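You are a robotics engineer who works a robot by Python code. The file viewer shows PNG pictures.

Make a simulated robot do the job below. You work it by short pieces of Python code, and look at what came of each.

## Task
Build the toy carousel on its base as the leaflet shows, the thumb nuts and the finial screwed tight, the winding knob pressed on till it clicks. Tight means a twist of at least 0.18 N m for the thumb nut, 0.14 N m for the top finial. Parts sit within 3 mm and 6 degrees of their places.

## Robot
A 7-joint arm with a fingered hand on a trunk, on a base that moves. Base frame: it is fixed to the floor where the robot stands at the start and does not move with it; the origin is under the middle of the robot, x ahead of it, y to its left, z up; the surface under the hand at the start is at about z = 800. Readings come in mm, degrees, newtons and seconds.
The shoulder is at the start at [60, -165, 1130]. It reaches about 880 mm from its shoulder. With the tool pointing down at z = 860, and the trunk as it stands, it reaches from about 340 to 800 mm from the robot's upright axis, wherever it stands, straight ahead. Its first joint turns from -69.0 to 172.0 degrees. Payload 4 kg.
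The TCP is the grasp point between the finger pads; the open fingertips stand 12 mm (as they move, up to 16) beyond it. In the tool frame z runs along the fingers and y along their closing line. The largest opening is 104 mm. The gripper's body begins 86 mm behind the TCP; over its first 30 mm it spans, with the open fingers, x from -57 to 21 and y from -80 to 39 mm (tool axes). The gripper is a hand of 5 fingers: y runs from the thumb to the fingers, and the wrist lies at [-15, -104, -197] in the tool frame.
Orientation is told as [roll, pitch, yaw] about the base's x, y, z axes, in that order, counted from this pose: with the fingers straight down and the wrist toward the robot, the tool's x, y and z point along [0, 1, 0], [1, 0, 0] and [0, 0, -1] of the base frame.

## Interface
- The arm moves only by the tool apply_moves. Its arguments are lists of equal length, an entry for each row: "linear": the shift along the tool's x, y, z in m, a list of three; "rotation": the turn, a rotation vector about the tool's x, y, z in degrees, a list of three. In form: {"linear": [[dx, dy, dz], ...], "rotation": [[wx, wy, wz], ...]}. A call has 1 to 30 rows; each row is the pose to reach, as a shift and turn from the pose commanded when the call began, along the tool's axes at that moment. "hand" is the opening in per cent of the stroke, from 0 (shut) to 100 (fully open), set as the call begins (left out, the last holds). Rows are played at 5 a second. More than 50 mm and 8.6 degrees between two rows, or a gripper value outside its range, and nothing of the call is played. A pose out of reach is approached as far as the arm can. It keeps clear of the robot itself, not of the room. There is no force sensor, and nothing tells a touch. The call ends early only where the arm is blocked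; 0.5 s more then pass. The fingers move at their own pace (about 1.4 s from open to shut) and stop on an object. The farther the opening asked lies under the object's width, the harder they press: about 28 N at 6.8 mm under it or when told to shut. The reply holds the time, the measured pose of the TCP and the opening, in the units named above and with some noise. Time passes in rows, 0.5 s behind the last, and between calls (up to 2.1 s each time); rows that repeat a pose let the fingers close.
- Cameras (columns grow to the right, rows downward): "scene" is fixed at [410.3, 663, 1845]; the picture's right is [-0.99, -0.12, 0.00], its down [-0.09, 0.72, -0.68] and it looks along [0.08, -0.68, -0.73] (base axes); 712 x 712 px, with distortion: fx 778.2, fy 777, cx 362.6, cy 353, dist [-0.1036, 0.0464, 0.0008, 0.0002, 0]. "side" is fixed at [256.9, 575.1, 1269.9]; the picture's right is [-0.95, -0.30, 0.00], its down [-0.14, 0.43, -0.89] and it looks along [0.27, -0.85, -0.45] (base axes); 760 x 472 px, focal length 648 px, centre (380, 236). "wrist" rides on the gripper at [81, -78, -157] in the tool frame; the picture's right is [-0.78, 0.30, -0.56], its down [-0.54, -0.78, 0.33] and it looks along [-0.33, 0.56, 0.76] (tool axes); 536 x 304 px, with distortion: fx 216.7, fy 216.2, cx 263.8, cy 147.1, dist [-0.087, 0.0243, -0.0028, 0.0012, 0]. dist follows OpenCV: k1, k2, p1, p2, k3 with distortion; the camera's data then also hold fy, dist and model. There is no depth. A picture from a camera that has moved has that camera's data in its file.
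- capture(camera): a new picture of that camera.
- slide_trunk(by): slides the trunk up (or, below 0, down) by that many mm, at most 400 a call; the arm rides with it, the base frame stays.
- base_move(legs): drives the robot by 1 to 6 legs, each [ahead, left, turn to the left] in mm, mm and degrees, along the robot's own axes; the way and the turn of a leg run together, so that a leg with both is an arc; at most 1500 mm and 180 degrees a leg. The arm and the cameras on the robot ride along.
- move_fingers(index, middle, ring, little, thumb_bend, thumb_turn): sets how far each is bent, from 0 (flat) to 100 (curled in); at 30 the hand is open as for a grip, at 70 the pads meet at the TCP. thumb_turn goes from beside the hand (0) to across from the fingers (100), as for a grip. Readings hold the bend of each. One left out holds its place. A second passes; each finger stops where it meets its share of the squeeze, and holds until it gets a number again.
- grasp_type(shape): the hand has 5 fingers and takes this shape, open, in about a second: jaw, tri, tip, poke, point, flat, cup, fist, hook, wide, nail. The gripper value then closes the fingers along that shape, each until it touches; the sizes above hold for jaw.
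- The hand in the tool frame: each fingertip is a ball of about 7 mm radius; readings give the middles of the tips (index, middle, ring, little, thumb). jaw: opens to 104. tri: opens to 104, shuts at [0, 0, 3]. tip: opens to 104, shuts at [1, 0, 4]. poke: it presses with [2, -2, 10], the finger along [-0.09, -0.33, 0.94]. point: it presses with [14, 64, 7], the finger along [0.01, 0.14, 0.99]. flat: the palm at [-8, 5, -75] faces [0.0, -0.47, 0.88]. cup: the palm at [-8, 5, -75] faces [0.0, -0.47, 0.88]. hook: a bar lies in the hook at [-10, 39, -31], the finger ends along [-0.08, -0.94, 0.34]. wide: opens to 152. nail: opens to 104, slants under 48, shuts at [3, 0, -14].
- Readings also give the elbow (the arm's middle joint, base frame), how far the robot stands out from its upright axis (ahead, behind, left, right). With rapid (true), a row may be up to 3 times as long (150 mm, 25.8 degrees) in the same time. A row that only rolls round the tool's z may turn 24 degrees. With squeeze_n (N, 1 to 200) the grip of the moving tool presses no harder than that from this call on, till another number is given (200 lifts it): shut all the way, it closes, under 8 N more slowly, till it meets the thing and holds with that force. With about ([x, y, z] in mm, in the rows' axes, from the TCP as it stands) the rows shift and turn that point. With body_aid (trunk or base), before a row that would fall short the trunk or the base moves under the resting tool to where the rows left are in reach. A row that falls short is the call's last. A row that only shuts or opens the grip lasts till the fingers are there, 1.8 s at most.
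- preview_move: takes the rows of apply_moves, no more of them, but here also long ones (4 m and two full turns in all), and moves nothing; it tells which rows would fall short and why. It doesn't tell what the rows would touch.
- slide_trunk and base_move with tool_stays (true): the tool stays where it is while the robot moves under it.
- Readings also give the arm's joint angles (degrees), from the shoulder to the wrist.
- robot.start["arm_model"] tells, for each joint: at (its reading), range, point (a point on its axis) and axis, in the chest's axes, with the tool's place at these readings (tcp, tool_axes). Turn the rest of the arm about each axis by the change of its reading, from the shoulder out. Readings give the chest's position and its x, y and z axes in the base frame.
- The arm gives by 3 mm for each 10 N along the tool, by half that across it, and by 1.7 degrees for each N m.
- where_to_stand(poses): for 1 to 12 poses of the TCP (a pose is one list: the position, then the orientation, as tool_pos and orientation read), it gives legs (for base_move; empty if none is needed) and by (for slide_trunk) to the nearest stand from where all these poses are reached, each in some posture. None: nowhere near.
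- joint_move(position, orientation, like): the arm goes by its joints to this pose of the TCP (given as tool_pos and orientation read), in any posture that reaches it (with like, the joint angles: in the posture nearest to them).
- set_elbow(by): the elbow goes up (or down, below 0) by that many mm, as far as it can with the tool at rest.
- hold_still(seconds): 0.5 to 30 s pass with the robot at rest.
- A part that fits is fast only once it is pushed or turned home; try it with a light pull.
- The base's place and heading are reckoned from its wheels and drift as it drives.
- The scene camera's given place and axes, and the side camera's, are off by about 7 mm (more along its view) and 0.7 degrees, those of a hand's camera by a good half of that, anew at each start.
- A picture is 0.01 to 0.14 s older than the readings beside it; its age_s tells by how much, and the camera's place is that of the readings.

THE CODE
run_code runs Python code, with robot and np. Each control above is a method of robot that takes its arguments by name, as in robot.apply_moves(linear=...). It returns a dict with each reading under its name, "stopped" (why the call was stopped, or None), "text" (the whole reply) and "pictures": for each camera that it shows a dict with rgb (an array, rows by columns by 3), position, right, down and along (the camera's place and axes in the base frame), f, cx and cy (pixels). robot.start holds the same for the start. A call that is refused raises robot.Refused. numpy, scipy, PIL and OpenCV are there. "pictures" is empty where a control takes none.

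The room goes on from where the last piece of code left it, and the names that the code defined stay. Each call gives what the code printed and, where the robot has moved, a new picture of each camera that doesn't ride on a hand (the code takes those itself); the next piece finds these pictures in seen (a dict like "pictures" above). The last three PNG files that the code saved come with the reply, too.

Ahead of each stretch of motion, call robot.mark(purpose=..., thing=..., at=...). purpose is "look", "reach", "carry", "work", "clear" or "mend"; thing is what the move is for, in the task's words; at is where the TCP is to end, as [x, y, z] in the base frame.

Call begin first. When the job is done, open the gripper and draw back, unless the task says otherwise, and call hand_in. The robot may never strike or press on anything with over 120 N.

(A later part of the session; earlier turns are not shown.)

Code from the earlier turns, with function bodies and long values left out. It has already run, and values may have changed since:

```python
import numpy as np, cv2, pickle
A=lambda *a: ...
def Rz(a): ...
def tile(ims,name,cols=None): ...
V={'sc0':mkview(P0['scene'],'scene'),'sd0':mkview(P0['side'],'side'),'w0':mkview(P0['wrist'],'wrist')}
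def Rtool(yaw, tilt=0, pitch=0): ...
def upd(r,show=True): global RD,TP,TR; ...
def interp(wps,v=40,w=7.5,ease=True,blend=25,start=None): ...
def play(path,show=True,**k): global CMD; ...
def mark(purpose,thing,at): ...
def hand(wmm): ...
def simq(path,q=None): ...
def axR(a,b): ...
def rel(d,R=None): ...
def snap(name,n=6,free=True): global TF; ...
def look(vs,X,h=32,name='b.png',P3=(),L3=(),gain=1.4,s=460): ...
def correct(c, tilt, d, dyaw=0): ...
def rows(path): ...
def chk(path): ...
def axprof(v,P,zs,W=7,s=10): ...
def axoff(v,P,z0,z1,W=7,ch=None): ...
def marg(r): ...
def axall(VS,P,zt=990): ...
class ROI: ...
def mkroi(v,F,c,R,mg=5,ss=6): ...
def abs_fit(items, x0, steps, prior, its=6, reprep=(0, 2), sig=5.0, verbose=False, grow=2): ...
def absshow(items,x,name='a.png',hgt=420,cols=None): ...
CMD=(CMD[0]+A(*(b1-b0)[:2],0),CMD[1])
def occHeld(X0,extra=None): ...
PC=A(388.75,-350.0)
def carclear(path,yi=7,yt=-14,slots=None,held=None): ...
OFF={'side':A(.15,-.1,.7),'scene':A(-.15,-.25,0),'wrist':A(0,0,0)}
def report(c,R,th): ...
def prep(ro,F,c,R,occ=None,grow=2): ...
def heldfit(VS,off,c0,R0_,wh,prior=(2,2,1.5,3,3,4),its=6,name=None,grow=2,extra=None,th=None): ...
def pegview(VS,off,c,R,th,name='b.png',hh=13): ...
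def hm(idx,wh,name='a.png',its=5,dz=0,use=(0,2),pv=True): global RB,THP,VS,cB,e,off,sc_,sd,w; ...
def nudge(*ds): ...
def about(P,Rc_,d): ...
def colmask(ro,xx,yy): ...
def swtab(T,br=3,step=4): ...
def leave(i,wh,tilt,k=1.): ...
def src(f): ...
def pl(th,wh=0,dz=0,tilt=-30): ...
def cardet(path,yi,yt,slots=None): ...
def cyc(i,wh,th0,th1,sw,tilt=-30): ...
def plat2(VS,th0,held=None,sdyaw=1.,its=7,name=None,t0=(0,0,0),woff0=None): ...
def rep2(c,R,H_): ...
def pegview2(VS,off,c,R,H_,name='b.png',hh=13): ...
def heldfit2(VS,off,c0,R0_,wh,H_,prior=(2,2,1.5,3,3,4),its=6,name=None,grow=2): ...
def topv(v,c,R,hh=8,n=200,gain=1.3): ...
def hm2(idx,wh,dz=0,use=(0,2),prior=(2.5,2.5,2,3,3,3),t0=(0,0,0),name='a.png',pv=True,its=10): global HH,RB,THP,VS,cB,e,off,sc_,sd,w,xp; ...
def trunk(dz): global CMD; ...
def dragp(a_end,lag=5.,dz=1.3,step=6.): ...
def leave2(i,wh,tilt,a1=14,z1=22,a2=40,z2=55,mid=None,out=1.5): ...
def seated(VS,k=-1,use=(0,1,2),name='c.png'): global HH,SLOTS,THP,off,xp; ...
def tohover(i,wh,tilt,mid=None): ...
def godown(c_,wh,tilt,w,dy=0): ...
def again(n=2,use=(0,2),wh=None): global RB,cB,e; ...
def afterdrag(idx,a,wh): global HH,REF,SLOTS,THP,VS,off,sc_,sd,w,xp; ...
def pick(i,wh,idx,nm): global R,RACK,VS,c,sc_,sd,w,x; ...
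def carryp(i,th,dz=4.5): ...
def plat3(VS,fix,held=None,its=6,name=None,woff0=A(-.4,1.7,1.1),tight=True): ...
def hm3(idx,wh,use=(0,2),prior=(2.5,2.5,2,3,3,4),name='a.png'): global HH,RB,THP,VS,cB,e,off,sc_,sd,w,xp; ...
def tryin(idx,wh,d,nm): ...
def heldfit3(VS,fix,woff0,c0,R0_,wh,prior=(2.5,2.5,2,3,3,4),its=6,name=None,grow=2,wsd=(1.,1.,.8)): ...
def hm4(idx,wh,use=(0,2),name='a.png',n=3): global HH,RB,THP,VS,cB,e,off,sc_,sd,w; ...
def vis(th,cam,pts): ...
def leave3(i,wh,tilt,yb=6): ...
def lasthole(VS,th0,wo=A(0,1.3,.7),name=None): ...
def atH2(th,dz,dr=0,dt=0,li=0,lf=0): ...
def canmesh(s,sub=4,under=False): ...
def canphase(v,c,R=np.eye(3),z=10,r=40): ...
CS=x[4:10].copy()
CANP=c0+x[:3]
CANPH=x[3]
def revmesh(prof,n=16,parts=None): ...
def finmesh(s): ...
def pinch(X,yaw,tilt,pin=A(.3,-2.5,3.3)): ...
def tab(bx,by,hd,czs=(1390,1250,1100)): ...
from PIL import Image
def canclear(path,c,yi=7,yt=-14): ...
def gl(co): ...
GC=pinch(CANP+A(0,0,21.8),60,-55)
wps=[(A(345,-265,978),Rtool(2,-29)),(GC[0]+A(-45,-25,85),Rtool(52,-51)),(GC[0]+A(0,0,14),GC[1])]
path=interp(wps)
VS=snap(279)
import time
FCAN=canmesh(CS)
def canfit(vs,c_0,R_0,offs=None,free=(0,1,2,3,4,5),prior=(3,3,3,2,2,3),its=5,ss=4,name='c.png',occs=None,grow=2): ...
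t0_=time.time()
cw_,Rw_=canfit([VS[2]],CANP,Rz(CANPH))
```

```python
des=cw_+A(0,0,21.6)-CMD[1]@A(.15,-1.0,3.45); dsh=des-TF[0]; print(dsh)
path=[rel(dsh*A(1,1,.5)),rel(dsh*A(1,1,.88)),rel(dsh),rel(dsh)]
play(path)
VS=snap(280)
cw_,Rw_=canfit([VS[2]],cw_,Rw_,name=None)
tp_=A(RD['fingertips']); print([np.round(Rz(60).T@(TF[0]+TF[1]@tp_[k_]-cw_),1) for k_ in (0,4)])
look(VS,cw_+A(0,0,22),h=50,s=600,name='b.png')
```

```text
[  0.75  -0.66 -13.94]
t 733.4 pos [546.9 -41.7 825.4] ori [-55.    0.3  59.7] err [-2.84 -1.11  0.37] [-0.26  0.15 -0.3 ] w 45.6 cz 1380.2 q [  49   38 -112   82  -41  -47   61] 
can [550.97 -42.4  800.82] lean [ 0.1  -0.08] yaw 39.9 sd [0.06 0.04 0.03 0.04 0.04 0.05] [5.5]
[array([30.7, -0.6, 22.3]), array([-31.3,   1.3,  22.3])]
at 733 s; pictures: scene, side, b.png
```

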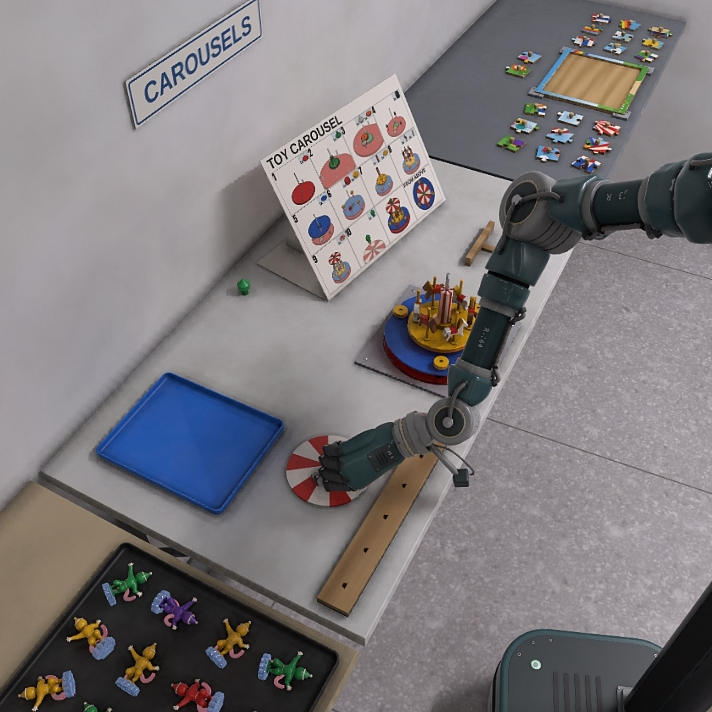

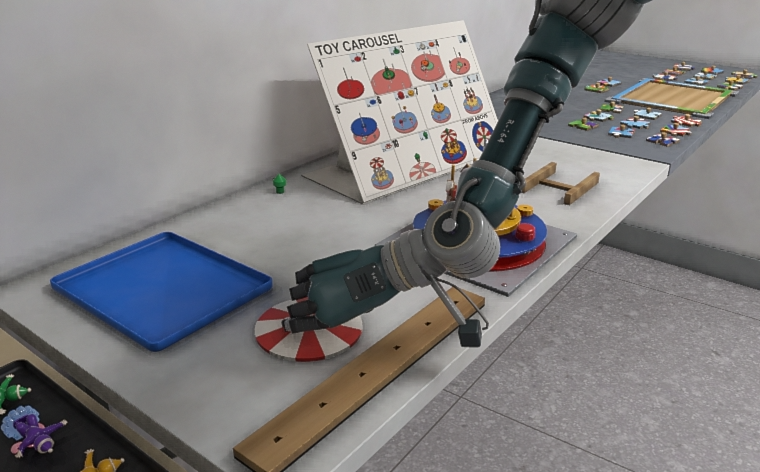

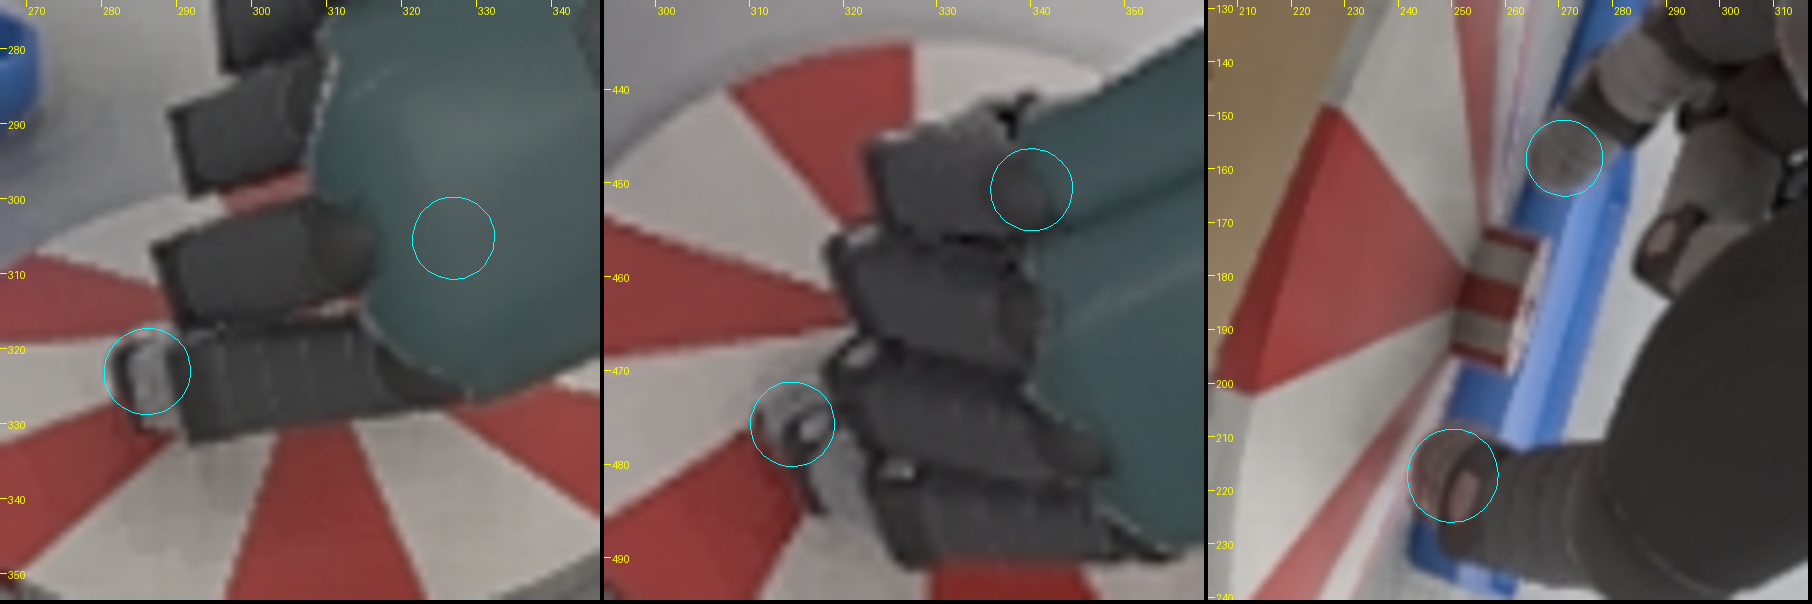

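```python
play([rel((0,0,-.6))]*2,hand=0,squeeze_n=14)
print(RD['fingertips'])
VS=snap(281)
cw_,Rw_=canfit([VS[2]],cw_,Rw_)
tp_=A(RD['fingertips']); print([np.round(Rz(60).T@(TF[0]+TF[1]@tp_[k_]-cw_),1) for k_ in (0,4)])
look(VS,cw_+A(0,0,22),h=50,s=600,name='b.png')
```

```text
t 735.5 pos [546.7 -40.3 824.8] ori [-55.    0.3  59.7] err [-3.04  0.29  0.37] [-0.26  0.15 -0.3 ] w 18.3 cz 1380.2 q [  49   38 -112   82  -41  -47   61] 
[[0.4, 12.9, 3.8], [-8.8, -3.3, -52.5], [-25.3, -7.3, -61.3], [-34.7, -6.8, -67.0], [0.1, -17.7, 2.8]]
can [550.36 -43.2  801.5 ] lean [-0.35 -0.03] yaw 37.5 sd [0.07 0.05 0.04 0.04 0.03 0.06] [5.6]
[array([14.4,  0.3, 20.8]), array([-16.2,   1. ,  21.7])]
at 736 s; pictures: scene, side, c.png, b.png
```

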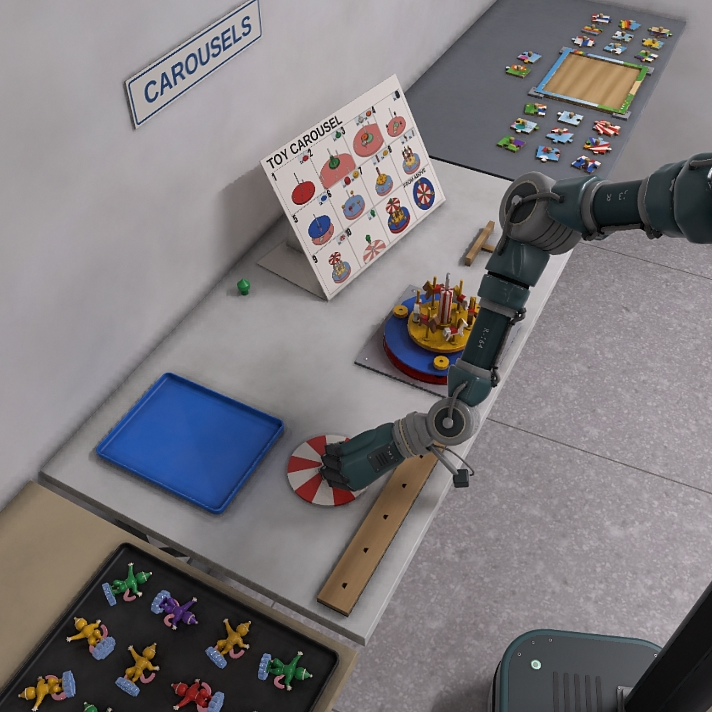

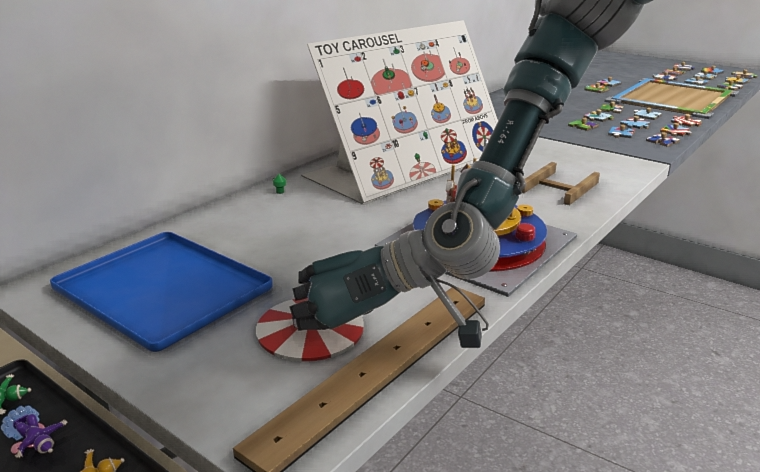

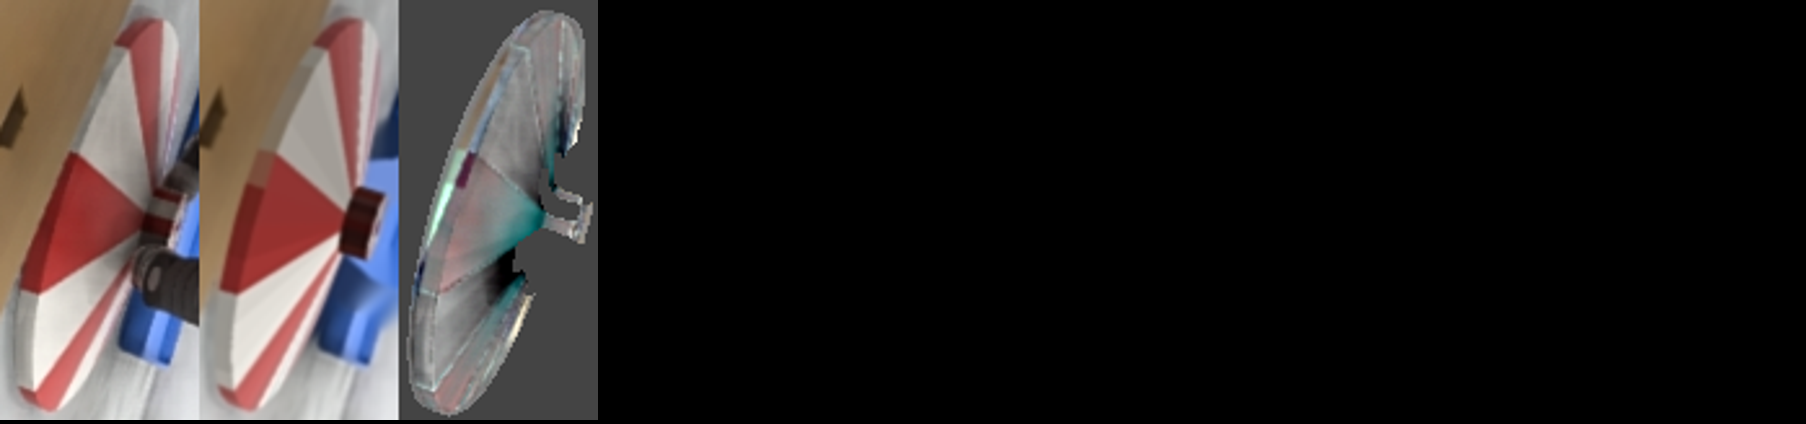

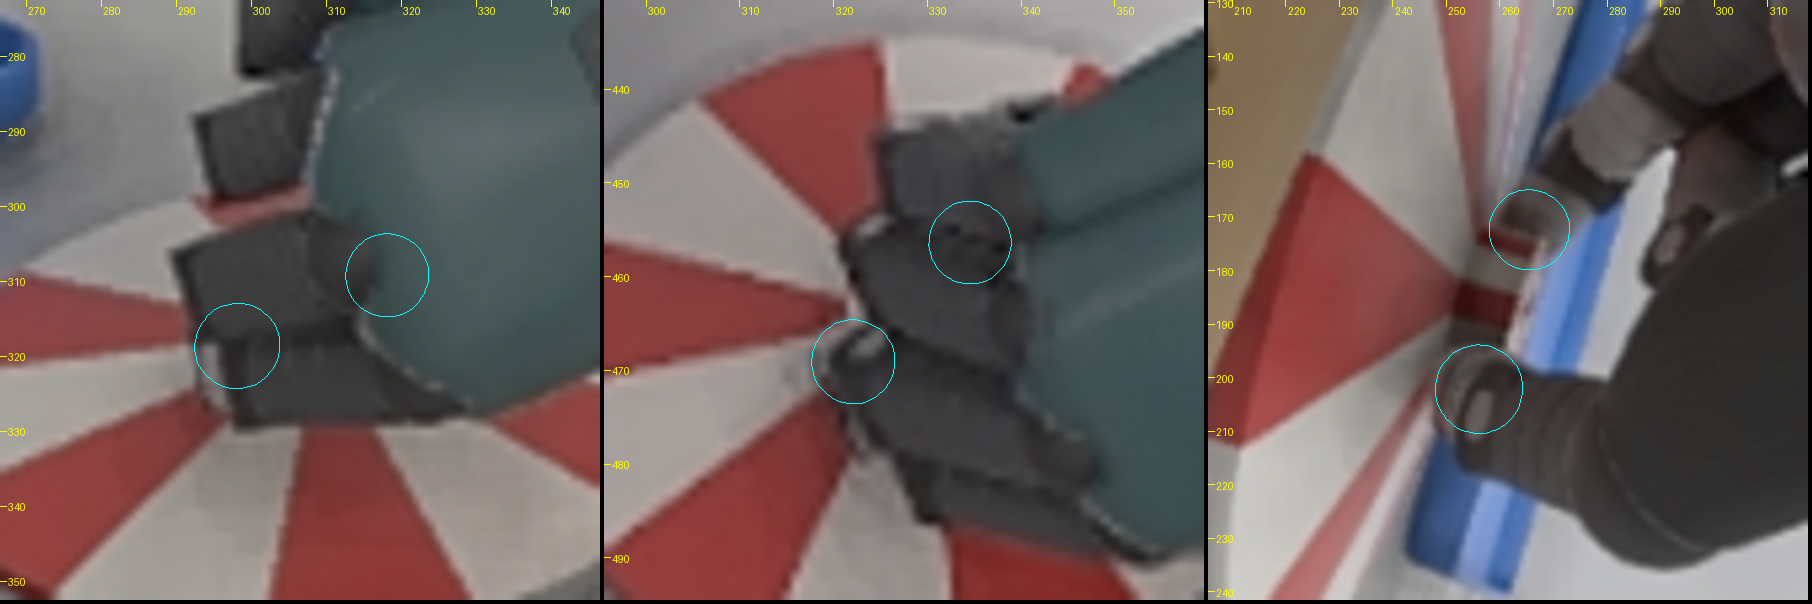

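```python
cw_,Rw_=canfit([VS[2]],cw_,Rw_,name=None,its=7,prior=(3,3,3,2,2,6))
hc0=(TF[1].T@(cw_-TF[0]),TF[1].T@Rw_)
mark('carry','canopy',A(388,-347,958))
play([rel((0,0,z_)) for z_ in (2,6,13,20)])
print(RD['fingertips'])
VS=snap(282)
cw_,Rw_=canfit([VS[2]],TF[0]+TF[1]@hc0[0],TF[1]@hc0[1],its=6,prior=(3,3,3,3,3,6))
hc1=(TF[1].T@(cw_-TF[0]),TF[1].T@Rw_); print(hc0[0],hc1[0])
tp_=A(RD['fingertips']); print([np.round(Rz(60).T@(TF[0]+TF[1]@tp_[k_]-cw_),1) for k_ in (0,4)])
```

```text
can [550.41 -43.39 801.59] lean [-0.5 -0. ] yaw 37.2 sd [0.07 0.05 0.03 0.04 0.03 0.06] [5.5]
t 736.7 pos [547.8 -40.9 844.4] ori [-55.    0.3  59.7] err [-1.94 -0.31 -0.03] [-0.26  0.15 -0.3 ] w 18.4 cz 1380.2 q [  51   40 -112   86  -39  -47   58] 
[[0.5, 14.0, 4.0], [-9.4, -1.8, -59.0], [-25.1, -4.9, -65.7], [-37.3, -6.1, -70.9], [0.1, -17.7, 2.8]]
can [550.37 -43.53 821.16] lean [-0.09  0.41] yaw 37.6 sd [0.06 0.04 0.03 0.03 0.03 0.04] [4.3]
[17.11 -1.61 16.05] [17.48 -1.83 15.53]
[array([15.9, -0.4, 20.5]), array([-15.8,   0.5,  21.6])]
at 737 s; pictures: scene, side, c.png
```

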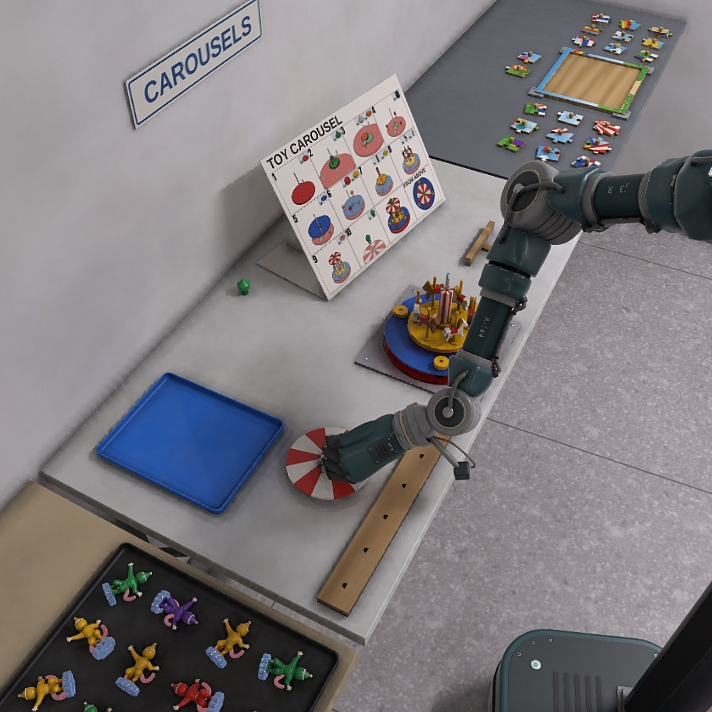

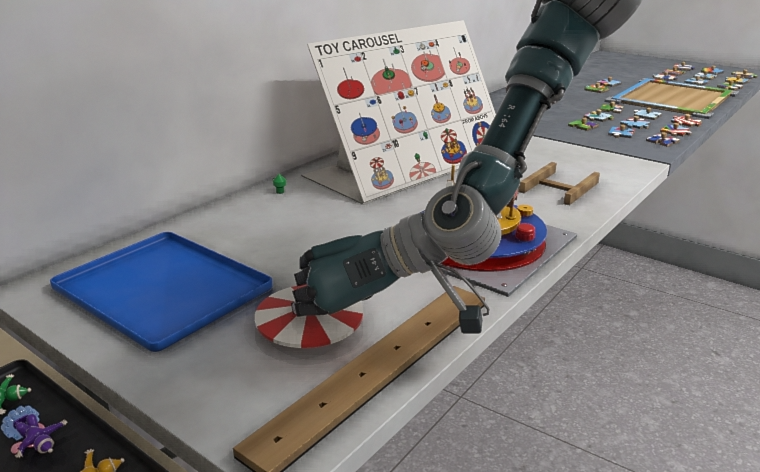

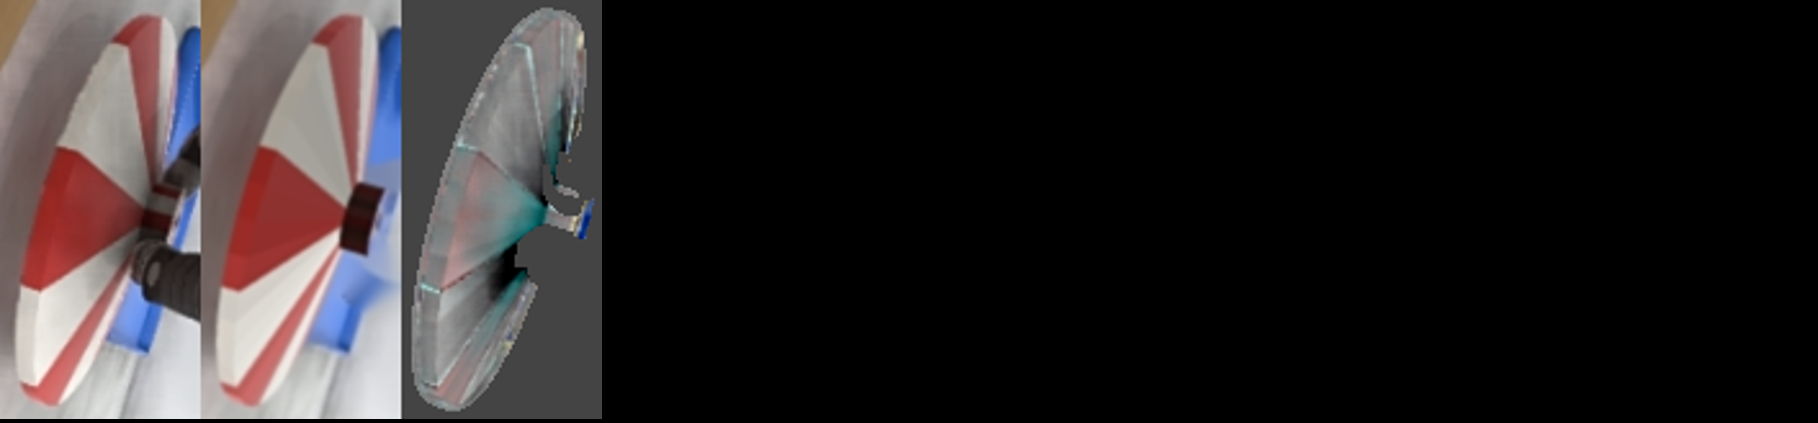

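```python
AX2=A(388.4,-350.1)
Rp_=Rtool(62,-55); pT=A(*AX2,985.5)-Rp_@hc1[0]; print(pT)
wps=[(A(535,-70,935),Rtool(60.5,-55)),(A(455,-225,1016),Rtool(61.5,-55)),(pT+A(0,0,5),Rp_),(pT,Rp_)]
path=interp(wps,v=32); rr_=simq(path); print(len(path),marg(rr_),np.round(rr_[-1][2]))
for p_,R_ in path:
    c_=p_+R_@hc1[0]; print(np.round(c_),round(np.hypot(*(c_[:2]-AX2))),end=' | ')
chk(path)
play(path+[path[-1]])
print(RD['fingertips'],RD['elbow'])
VS=snap(283)
look(VS,A(*AX2,975),h=85,s=640,name='b.png',L3=[(A(*AX2,930),A(*AX2,973))])
```

```text
[ 386.88 -347.22 1008.73]
15 (array([106,  46,  32,  26,  54,  68,  54]), np.float64(0.04), array([  60,  100, -115,  106, -110,  -26,  118])) [  16. -384. 1395.]
[549. -48. 836.] 342 | [544. -58. 865.] 331 | [539. -67. 894.] 321 | [531. -83. 917.] 303 | [ 519. -108.  930.] 275 | [ 506. -133.  943.] 247 | [ 493. -158.  956.] 219 | [ 480. -182.  969.] 191 | [ 467. -207.  982.] 163 | [ 454. -233.  993.] 134 | [ 439. -260.  992.] 103 | [ 424. -287.  992.] 72 | [ 409. -314.  991.] 41 | [ 394. -341.  991.] 10 | [ 388. -350.  986.] 0 | t 741.0 pos [ 384.4 -345.5 1011.3] ori [-54.6   0.1  61.9] err [-2.48  1.72  2.57] [ 0.1  0.4 -0.1] w 18.4 cz 1376.4 q [  57  102 -111  108 -109  -25  116] 
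[[0.5, 14.0, 4.0], [-9.4, -1.8, -59.0], [-25.1, -4.9, -65.7], [-37.3, -6.1, -70.9], [0.1, -17.7, 2.8]] [10.8, -381.8, 1399.5]
at 741 s; pictures: scene, side, b.png
```

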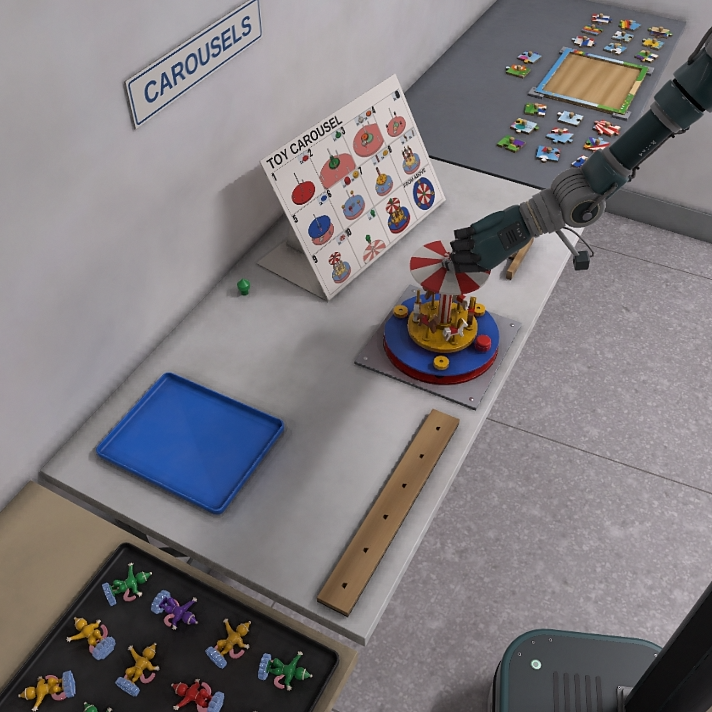

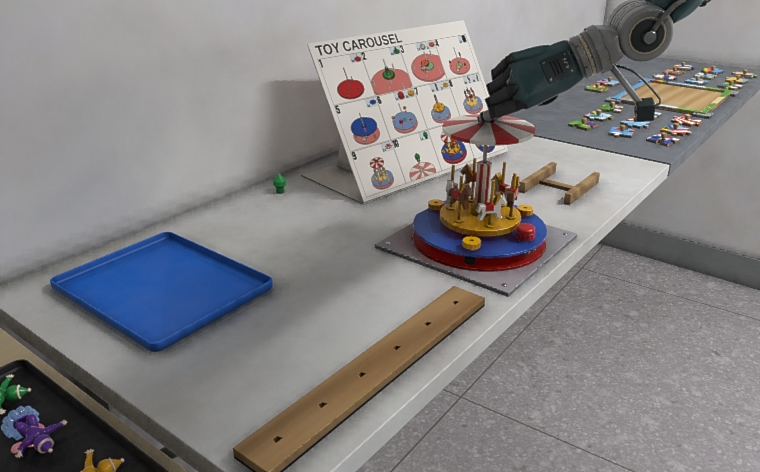

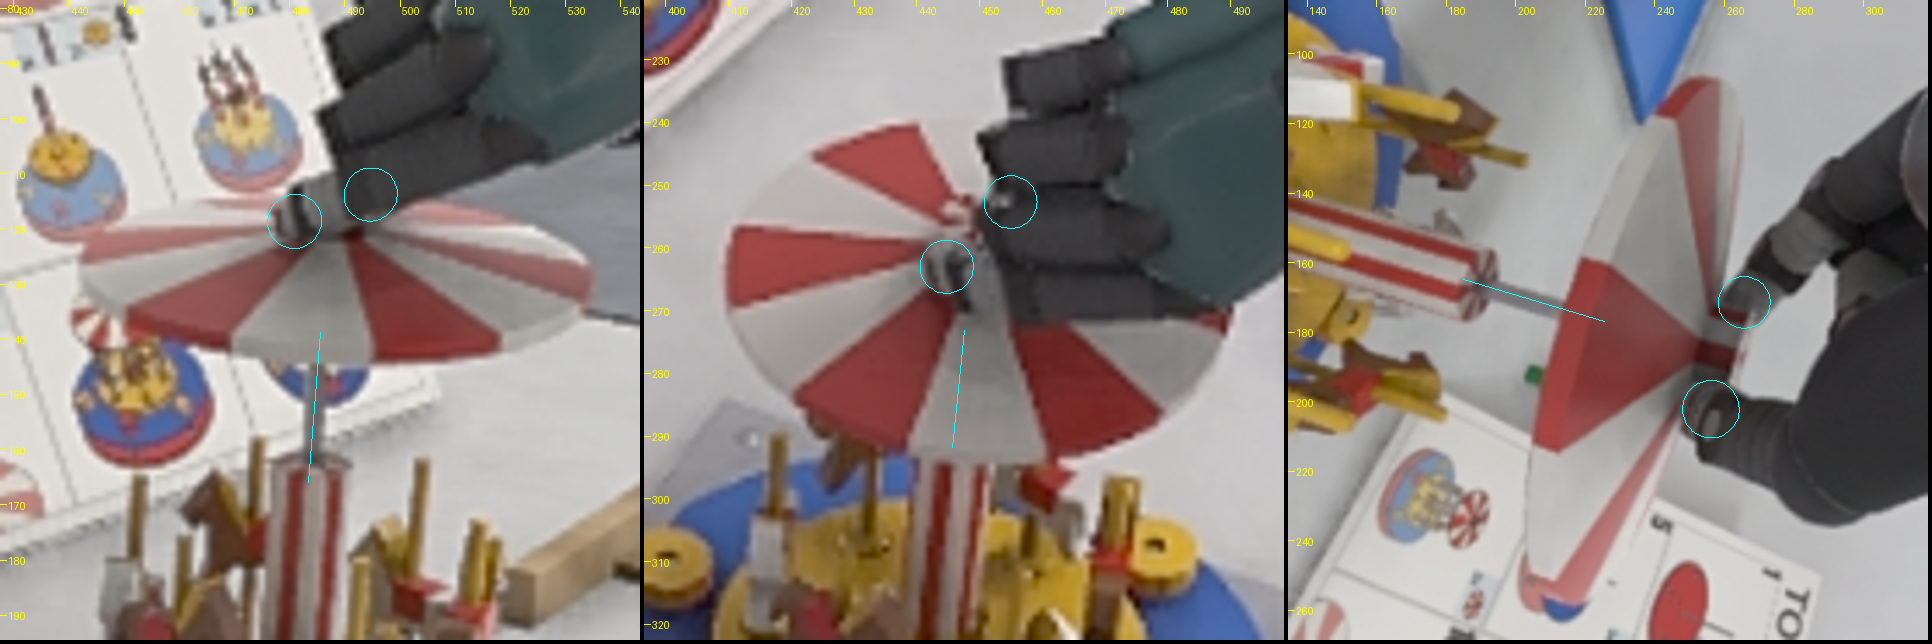

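```python
def canal(VS,cg_,Rg2,verbose=True,its=5):
    cw,Rw=canfit([VS[2]],cg_,Rg2,its=its,prior=(3,3,3,3,3,4),name='c.png')
    cs2,Rs2=canfit(VS[:2],cw,Rw,offs=[OFF['side'],OFF['scene']],its=its+1,prior=(3,3,3,3,3,4),name='d.png',ss=6)
    return (cw,Rw),(cs2,Rs2)
(cw_,Rw_),(cs_,Rs_)=canal(VS,TF[0]+TF[1]@hc1[0],TF[1]@hc1[1])
hc2=(TF[1].T@(cw_-TF[0]),TF[1].T@Rw_); print(hc2[0])
for nm_,v_,zz in (('sd',VS[0],(938,943,948,953)),('w',VS[2],(938,942,946,950,954)),('sd278',V['sd278'],(938,944,950,956,962)),('sc278',V['sc278'],(942,948,954,960,965))):
    print(nm_,axprof(v_,AX2,[950])[2][:2],[np.round(axoff(v_,AX2,z_,z_+6),2) for z_ in zz])
ims_=[]
for v_ in (VS[0],VS[2],V['sd278'],V['sc278'],V['sd282'] if 0 else V['sc280']):
    I_,xs2,e_=axprof(v_,AX2,np.arange(990,915,-.1),W=15); I_=np.clip(I_*1.3,0,255).astype(np.uint8).copy(); I_[::6,[120,150,180]]=(0,255,255); I_[[170,555],::4]=(0,255,0); ims_.append(Image.fromarray(I_))
tile(ims_,'a.png',5)
```

```text
can [ 386.57 -349.26  986.59] lean [0.5  0.36] yaw 40.0 sd [0.06 0.04 0.03 0.03 0.03 0.04] [3.9]
can [ 386.07 -349.9   986.34] lean [0.58 0.22] yaw 39.9 sd [0.02 0.05 0.03 0.03 0.02 0.03] [4.4 3.3]
[17.95 -2.36 15.1 ]
sd [0.99 0.14] [array([-0.35,  5.3 ]), array([-0.45,  5.7 ]), array([-0.2,  5.8]), array([ 0.1, 10.8])]
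w [0.08 1.  ] [array([-0.45,  5.7 ]), array([-0.55,  5.5 ]), array([-0.55,  5.5 ]), array([-0.6,  5.6]), array([-0.55,  5.7 ])]
sd278 [0.99 0.14] [array([-0.45,  5.5 ]), array([-0.35,  5.7 ]), array([-0.15,  5.7 ]), array([-0.1,  7.4]), array([-0.6,  5.8])]
sc278 [ 1.   -0.02] [array([0.65, 8.9 ]), array([-0. ,  6.2]), array([-0.3,  5.4]), array([0.2, 5. ]), array([0.45, 4.7 ])]
at 741 s; pictures: c.png, d.png, a.png
```

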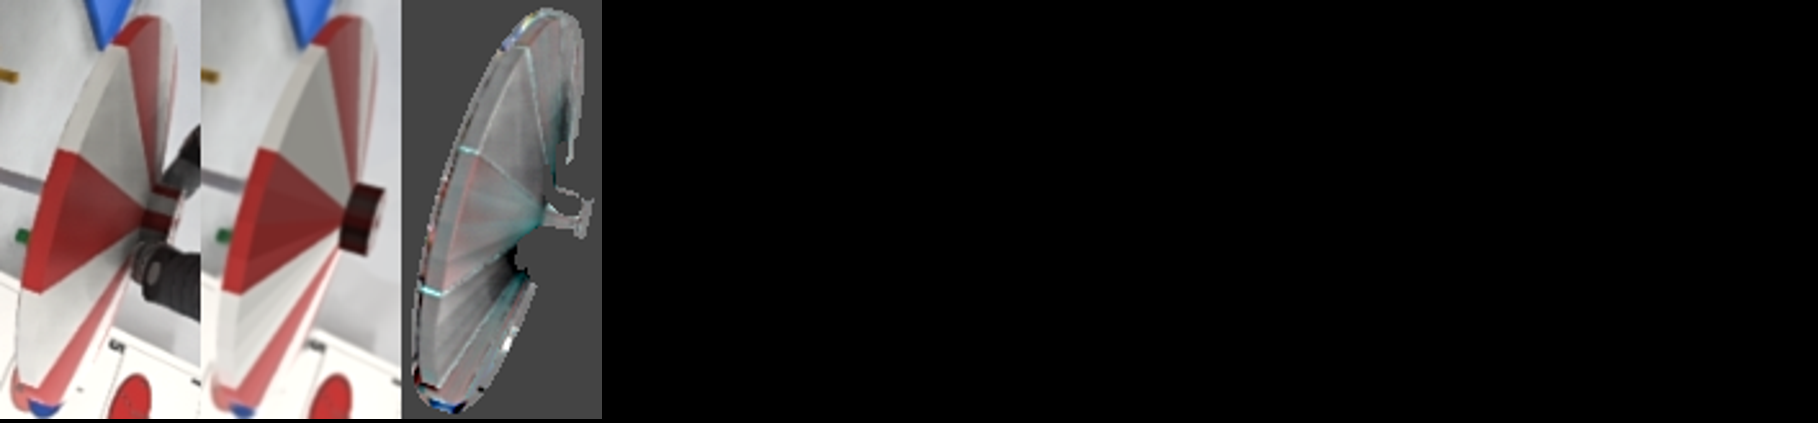

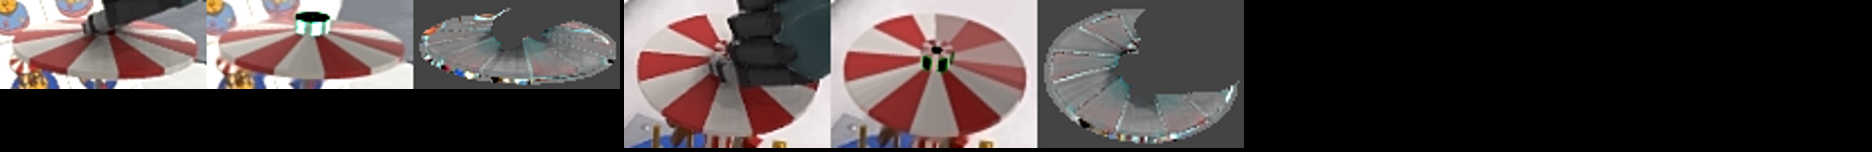

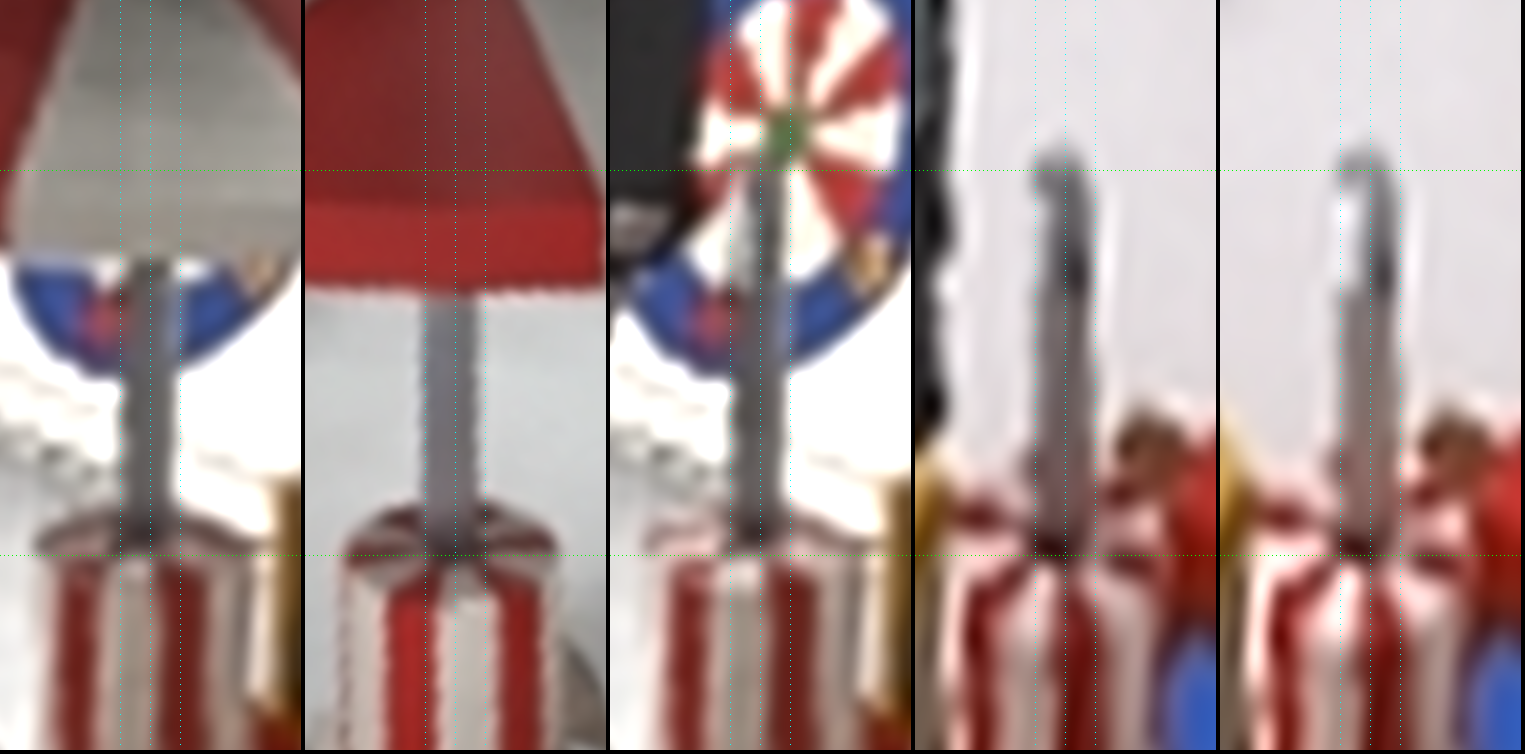

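```python
def canlat(VS,cg_,Rg2,axw=(938,942,946),axs=(938,941,944)):
    cw,Rw=canfit([VS[2]],cg_,Rg2,its=5,prior=(3,3,3,3,3,4),name=None)
    cs2,Rs2=canfit(VS[:2],cw,Rw,offs=[OFF['side'],OFF['scene']],its=5,prior=(3,3,3,3,3,4),name=None,ss=6)
    c1,_=canfit([VS[0]],cs2+OFF['side'],Rs2,free=(0,2),its=3,prior=(3,.01,3,.01,.01,.01),name=None,ss=6)
    c2,_=canfit([VS[1]],cs2+OFF['scene'],Rs2,free=(0,1),its=3,prior=(3,3,.01,.01,.01,.01),name=None,ss=6)
    es,ec,ew=[axprof(v_,AX2,[950])[2][:2] for v_ in VS]
    aw=np.median([axoff(VS[2],AX2,z_,z_+5)[0] for z_ in axw])
    ls,lc,lw=-.3-es@(c1[:2]-AX2),-.1-ec@(c2[:2]-AX2),aw-ew@(cw[:2]-AX2)
    d_=np.linalg.solve(A([es,ew]),[ls,lw]); print('need: side %.2f scene %.2f wrist %.2f (aw %.2f) ->'%(ls,lc,lw,aw),np.round(d_,2),' fixed cams y',round(AX2[1]-cs2[1],2))
    return cw,Rw,cs2,Rs2,d_
cg_=CMD[0]+CMD[1]@hc2[0]
tgt=correct(cg_,(.54,.29),A(2.15,-1.35,-8.5))
play([tgt]*3)
VS=snap(284)
cw_,Rw_,cs_,Rs_,d_=canlat(VS,TF[0]+TF[1]@hc2[0],TF[1]@hc2[1])
```

```text
t 741.8 pos [ 387.5 -347.2 1002.7] ori [-55.1  -0.2  61.9] err [-1.31  1.49  2.46] [-0.16  0.36 -0.1 ] w 18.4 cz 1376.4 q [  57  100 -112  106 -108  -27  115] 
can [ 389.1  -351.31  978.22] lean [-0.22  0.06] yaw 39.7 sd [0.06 0.04 0.03 0.03 0.03 0.05] [4.]
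can [ 388.54 -351.41  977.71] lean [0.12 0.26] yaw 40.1 sd [0.03 0.05 0.03 0.03 0.03 0.04] [4.4 3.3]
can [ 388.55 -351.51  978.41] lean [0.12 0.26] yaw 40.1 sd [0.04 0.01 0.02 0.01 0.01 0.01] [4.6]
code309:89: RuntimeWarning: invalid value encountered in sqrt
  return x,np.sqrt(np.diag(np.linalg.inv(Hs))),rm
can [ 388.36 -351.65  977.71] lean [0.12 0.26] yaw 40.1 sd [0.02  nan 0.01 0.01 0.01 0.01] [3.4]
need: side -0.25 scene -0.09 wrist 0.25 (aw -0.90) -> [-0.29  0.28]  fixed cams y 1.31
at 742 s; pictures: scene, side
```

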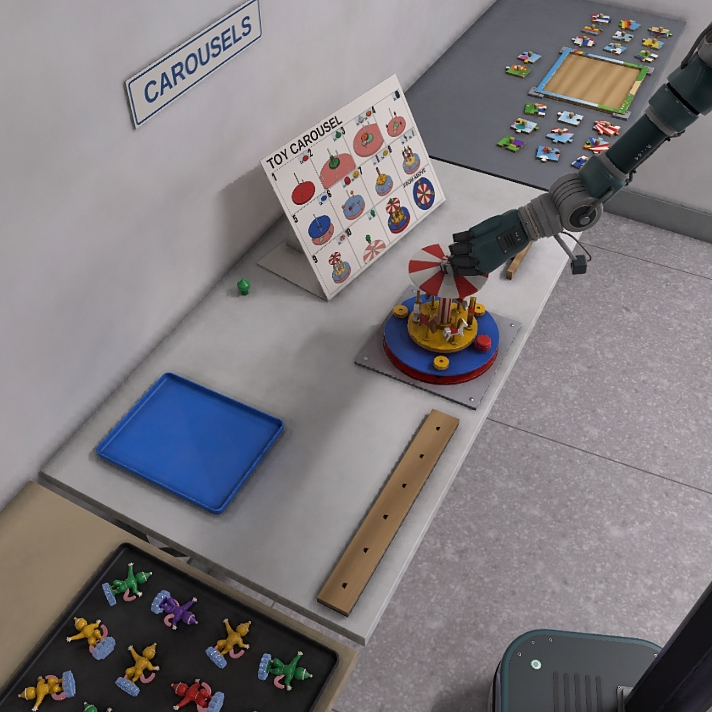

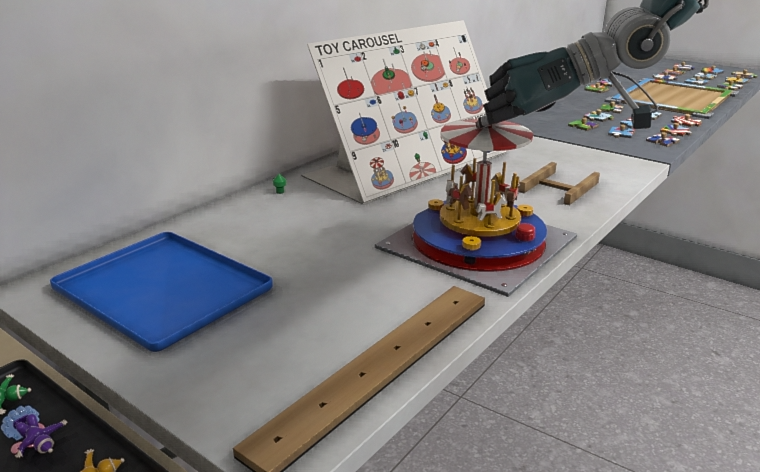

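```python
hc3=(TF[1].T@(cw_-TF[0]),TF[1].T@Rw_)
play([rel((-.25,.45,-1.5))]*3)
trunk(-6.5)
VS=snap(285)
cw_,Rw_,cs_,Rs_,d_=canlat(VS,TF[0]+TF[1]@hc3[0],TF[1]@hc3[1],axw=(937,938))
hc4=(TF[1].T@(cw_-TF[0]),TF[1].T@Rw_); print(hc3[0],hc4[0],RD['fingertips'])
```

```text
t 742.5 pos [ 386.5 -346.8 1001.2] ori [-55.1  -0.2  61.9] err [-2.06  1.44  2.46] [-0.16  0.36 -0.1 ] w 18.4 cz 1376.4 q [  56  100 -113  106 -108  -28  115] 
t 743.1 pos [ 386.8 -346.2  993.5] ori [-55.1  -0.2  61.9] err [-1.76  2.04  1.26] [-0.16  0.36 -0.1 ] w 18.4 cz 1376.7 q [  60   99 -116  106 -108  -28  115] 
can [ 388.93 -350.62  970.14] lean [-0.09  0.  ] yaw 39.9 sd [0.06 0.04 0.03 0.03 0.02 0.04] [4.]
can [ 388.73 -351.56  969.94] lean [-0.04  0.23] yaw 39.9 sd [0.02 0.05 0.03 0.03 0.03 0.04] [4.2 3.5]
can [ 388.78 -351.66  970.61] lean [-0.04  0.23] yaw 39.9 sd [0.03 0.01 0.02 0.01 0.01 0.01] [4.5]
can [ 388.62 -352.01  969.94] lean [-0.04  0.23] yaw 39.9 sd [0.03 0.03 0.01 0.01 0.01 0.01] [3.6]
need: side -0.45 scene -0.36 wrist -0.14 (aw -0.63) -> [-0.44 -0.11]  fixed cams y 1.46
[17.72 -2.55 15.31] [17.69 -2.3  15.29] [[0.5, 14.0, 4.0], [-9.4, -1.8, -59.0], [-25.1, -4.9, -65.7], [-37.3, -6.1, -70.9], [0.1, -17.7, 2.8]]
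at 743 s; pictures: scene, side
```

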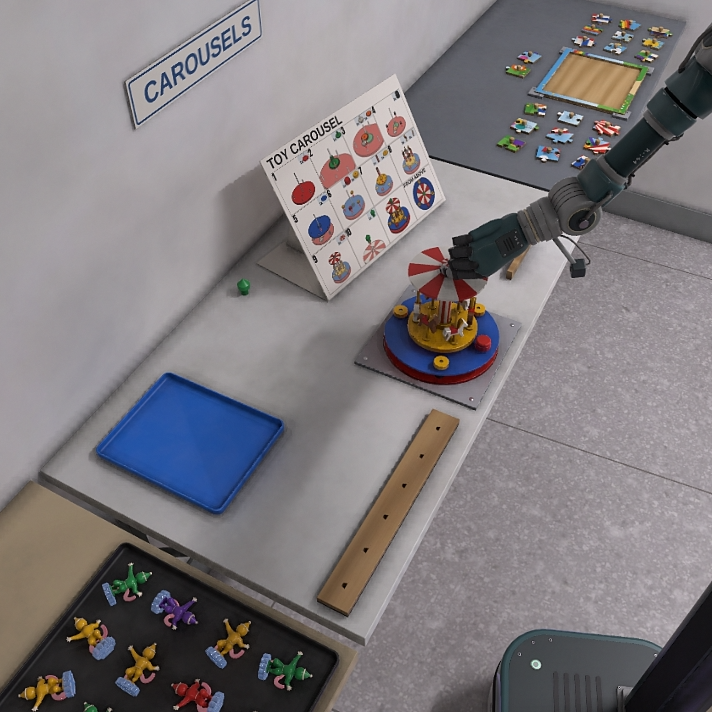

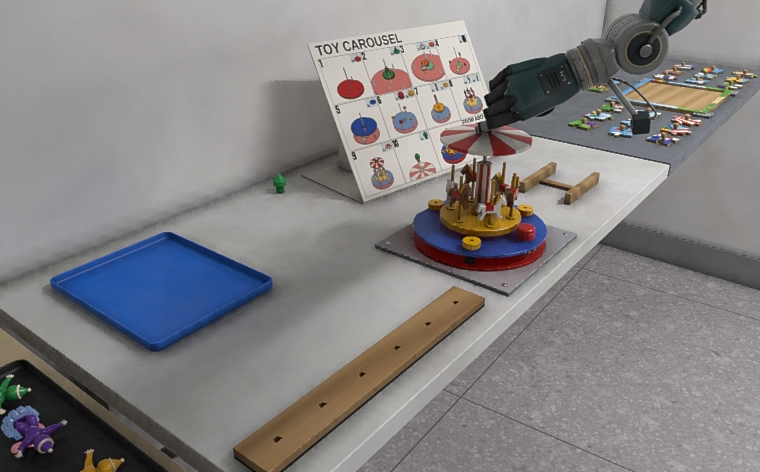

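```python
play([rel((-.4,0.1,-1)),rel((-.4,0.1,-3)),rel((-.4,0.1,-6)),rel((-.4,0.1,-9)),rel((-.4,0.1,-12)),rel((-.4,0.1,-12))])
VS=snap(286)
def canq(VS,hc):
    cw,Rw=canfit([VS[2]],TF[0]+TF[1]@hc[0],TF[1]@hc[1],its=5,prior=(3,3,3,3,3,4),name=None)
    cs2,Rs2=canfit(VS[:2],cw,Rw,offs=[OFF['side'],OFF['scene']],its=5,prior=(3,3,3,3,3,4),name=None,ss=6)
    hn=(TF[1].T@(cw-TF[0]),TF[1].T@Rw); print('in hand (world)',np.round(TF[1]@(hn[0]-hc3[0]),2),RD['fingertips'][0],RD['fingertips'][4]); return cw,Rw,cs2,Rs2,hn
cw_,Rw_,cs_,Rs_,hc5=canq(VS,hc4)
look(VS,A(*AX2,960),h=60,s=600,name='b.png')
```

```text
t 744.8 pos [ 386.2 -347.3  982.6] ori [-55.1  -0.2  61.9] err [-1.96  0.84  2.36] [-0.16  0.36 -0.1 ] w 15.0 cz 1376.7 q [  59   97 -117  104 -106  -30  114] 
can [ 388.07 -350.65  957.75] lean [0.59 1.58] yaw 40.7 sd [0.06 0.05 0.04 0.04 0.04 0.05] [5.7]
can [ 387.92 -350.75  957.26] lean [0.61 1.74] yaw 41.2 sd [0.03 0.04 0.04 0.03 0.03 0.03] [4.7 3.4]
in hand (world) [-0.3   0.15 -0.24] [1.1, 13.6, 4.5] [0.1, -14.1, 1.9]
at 745 s; pictures: scene, side, b.png
```

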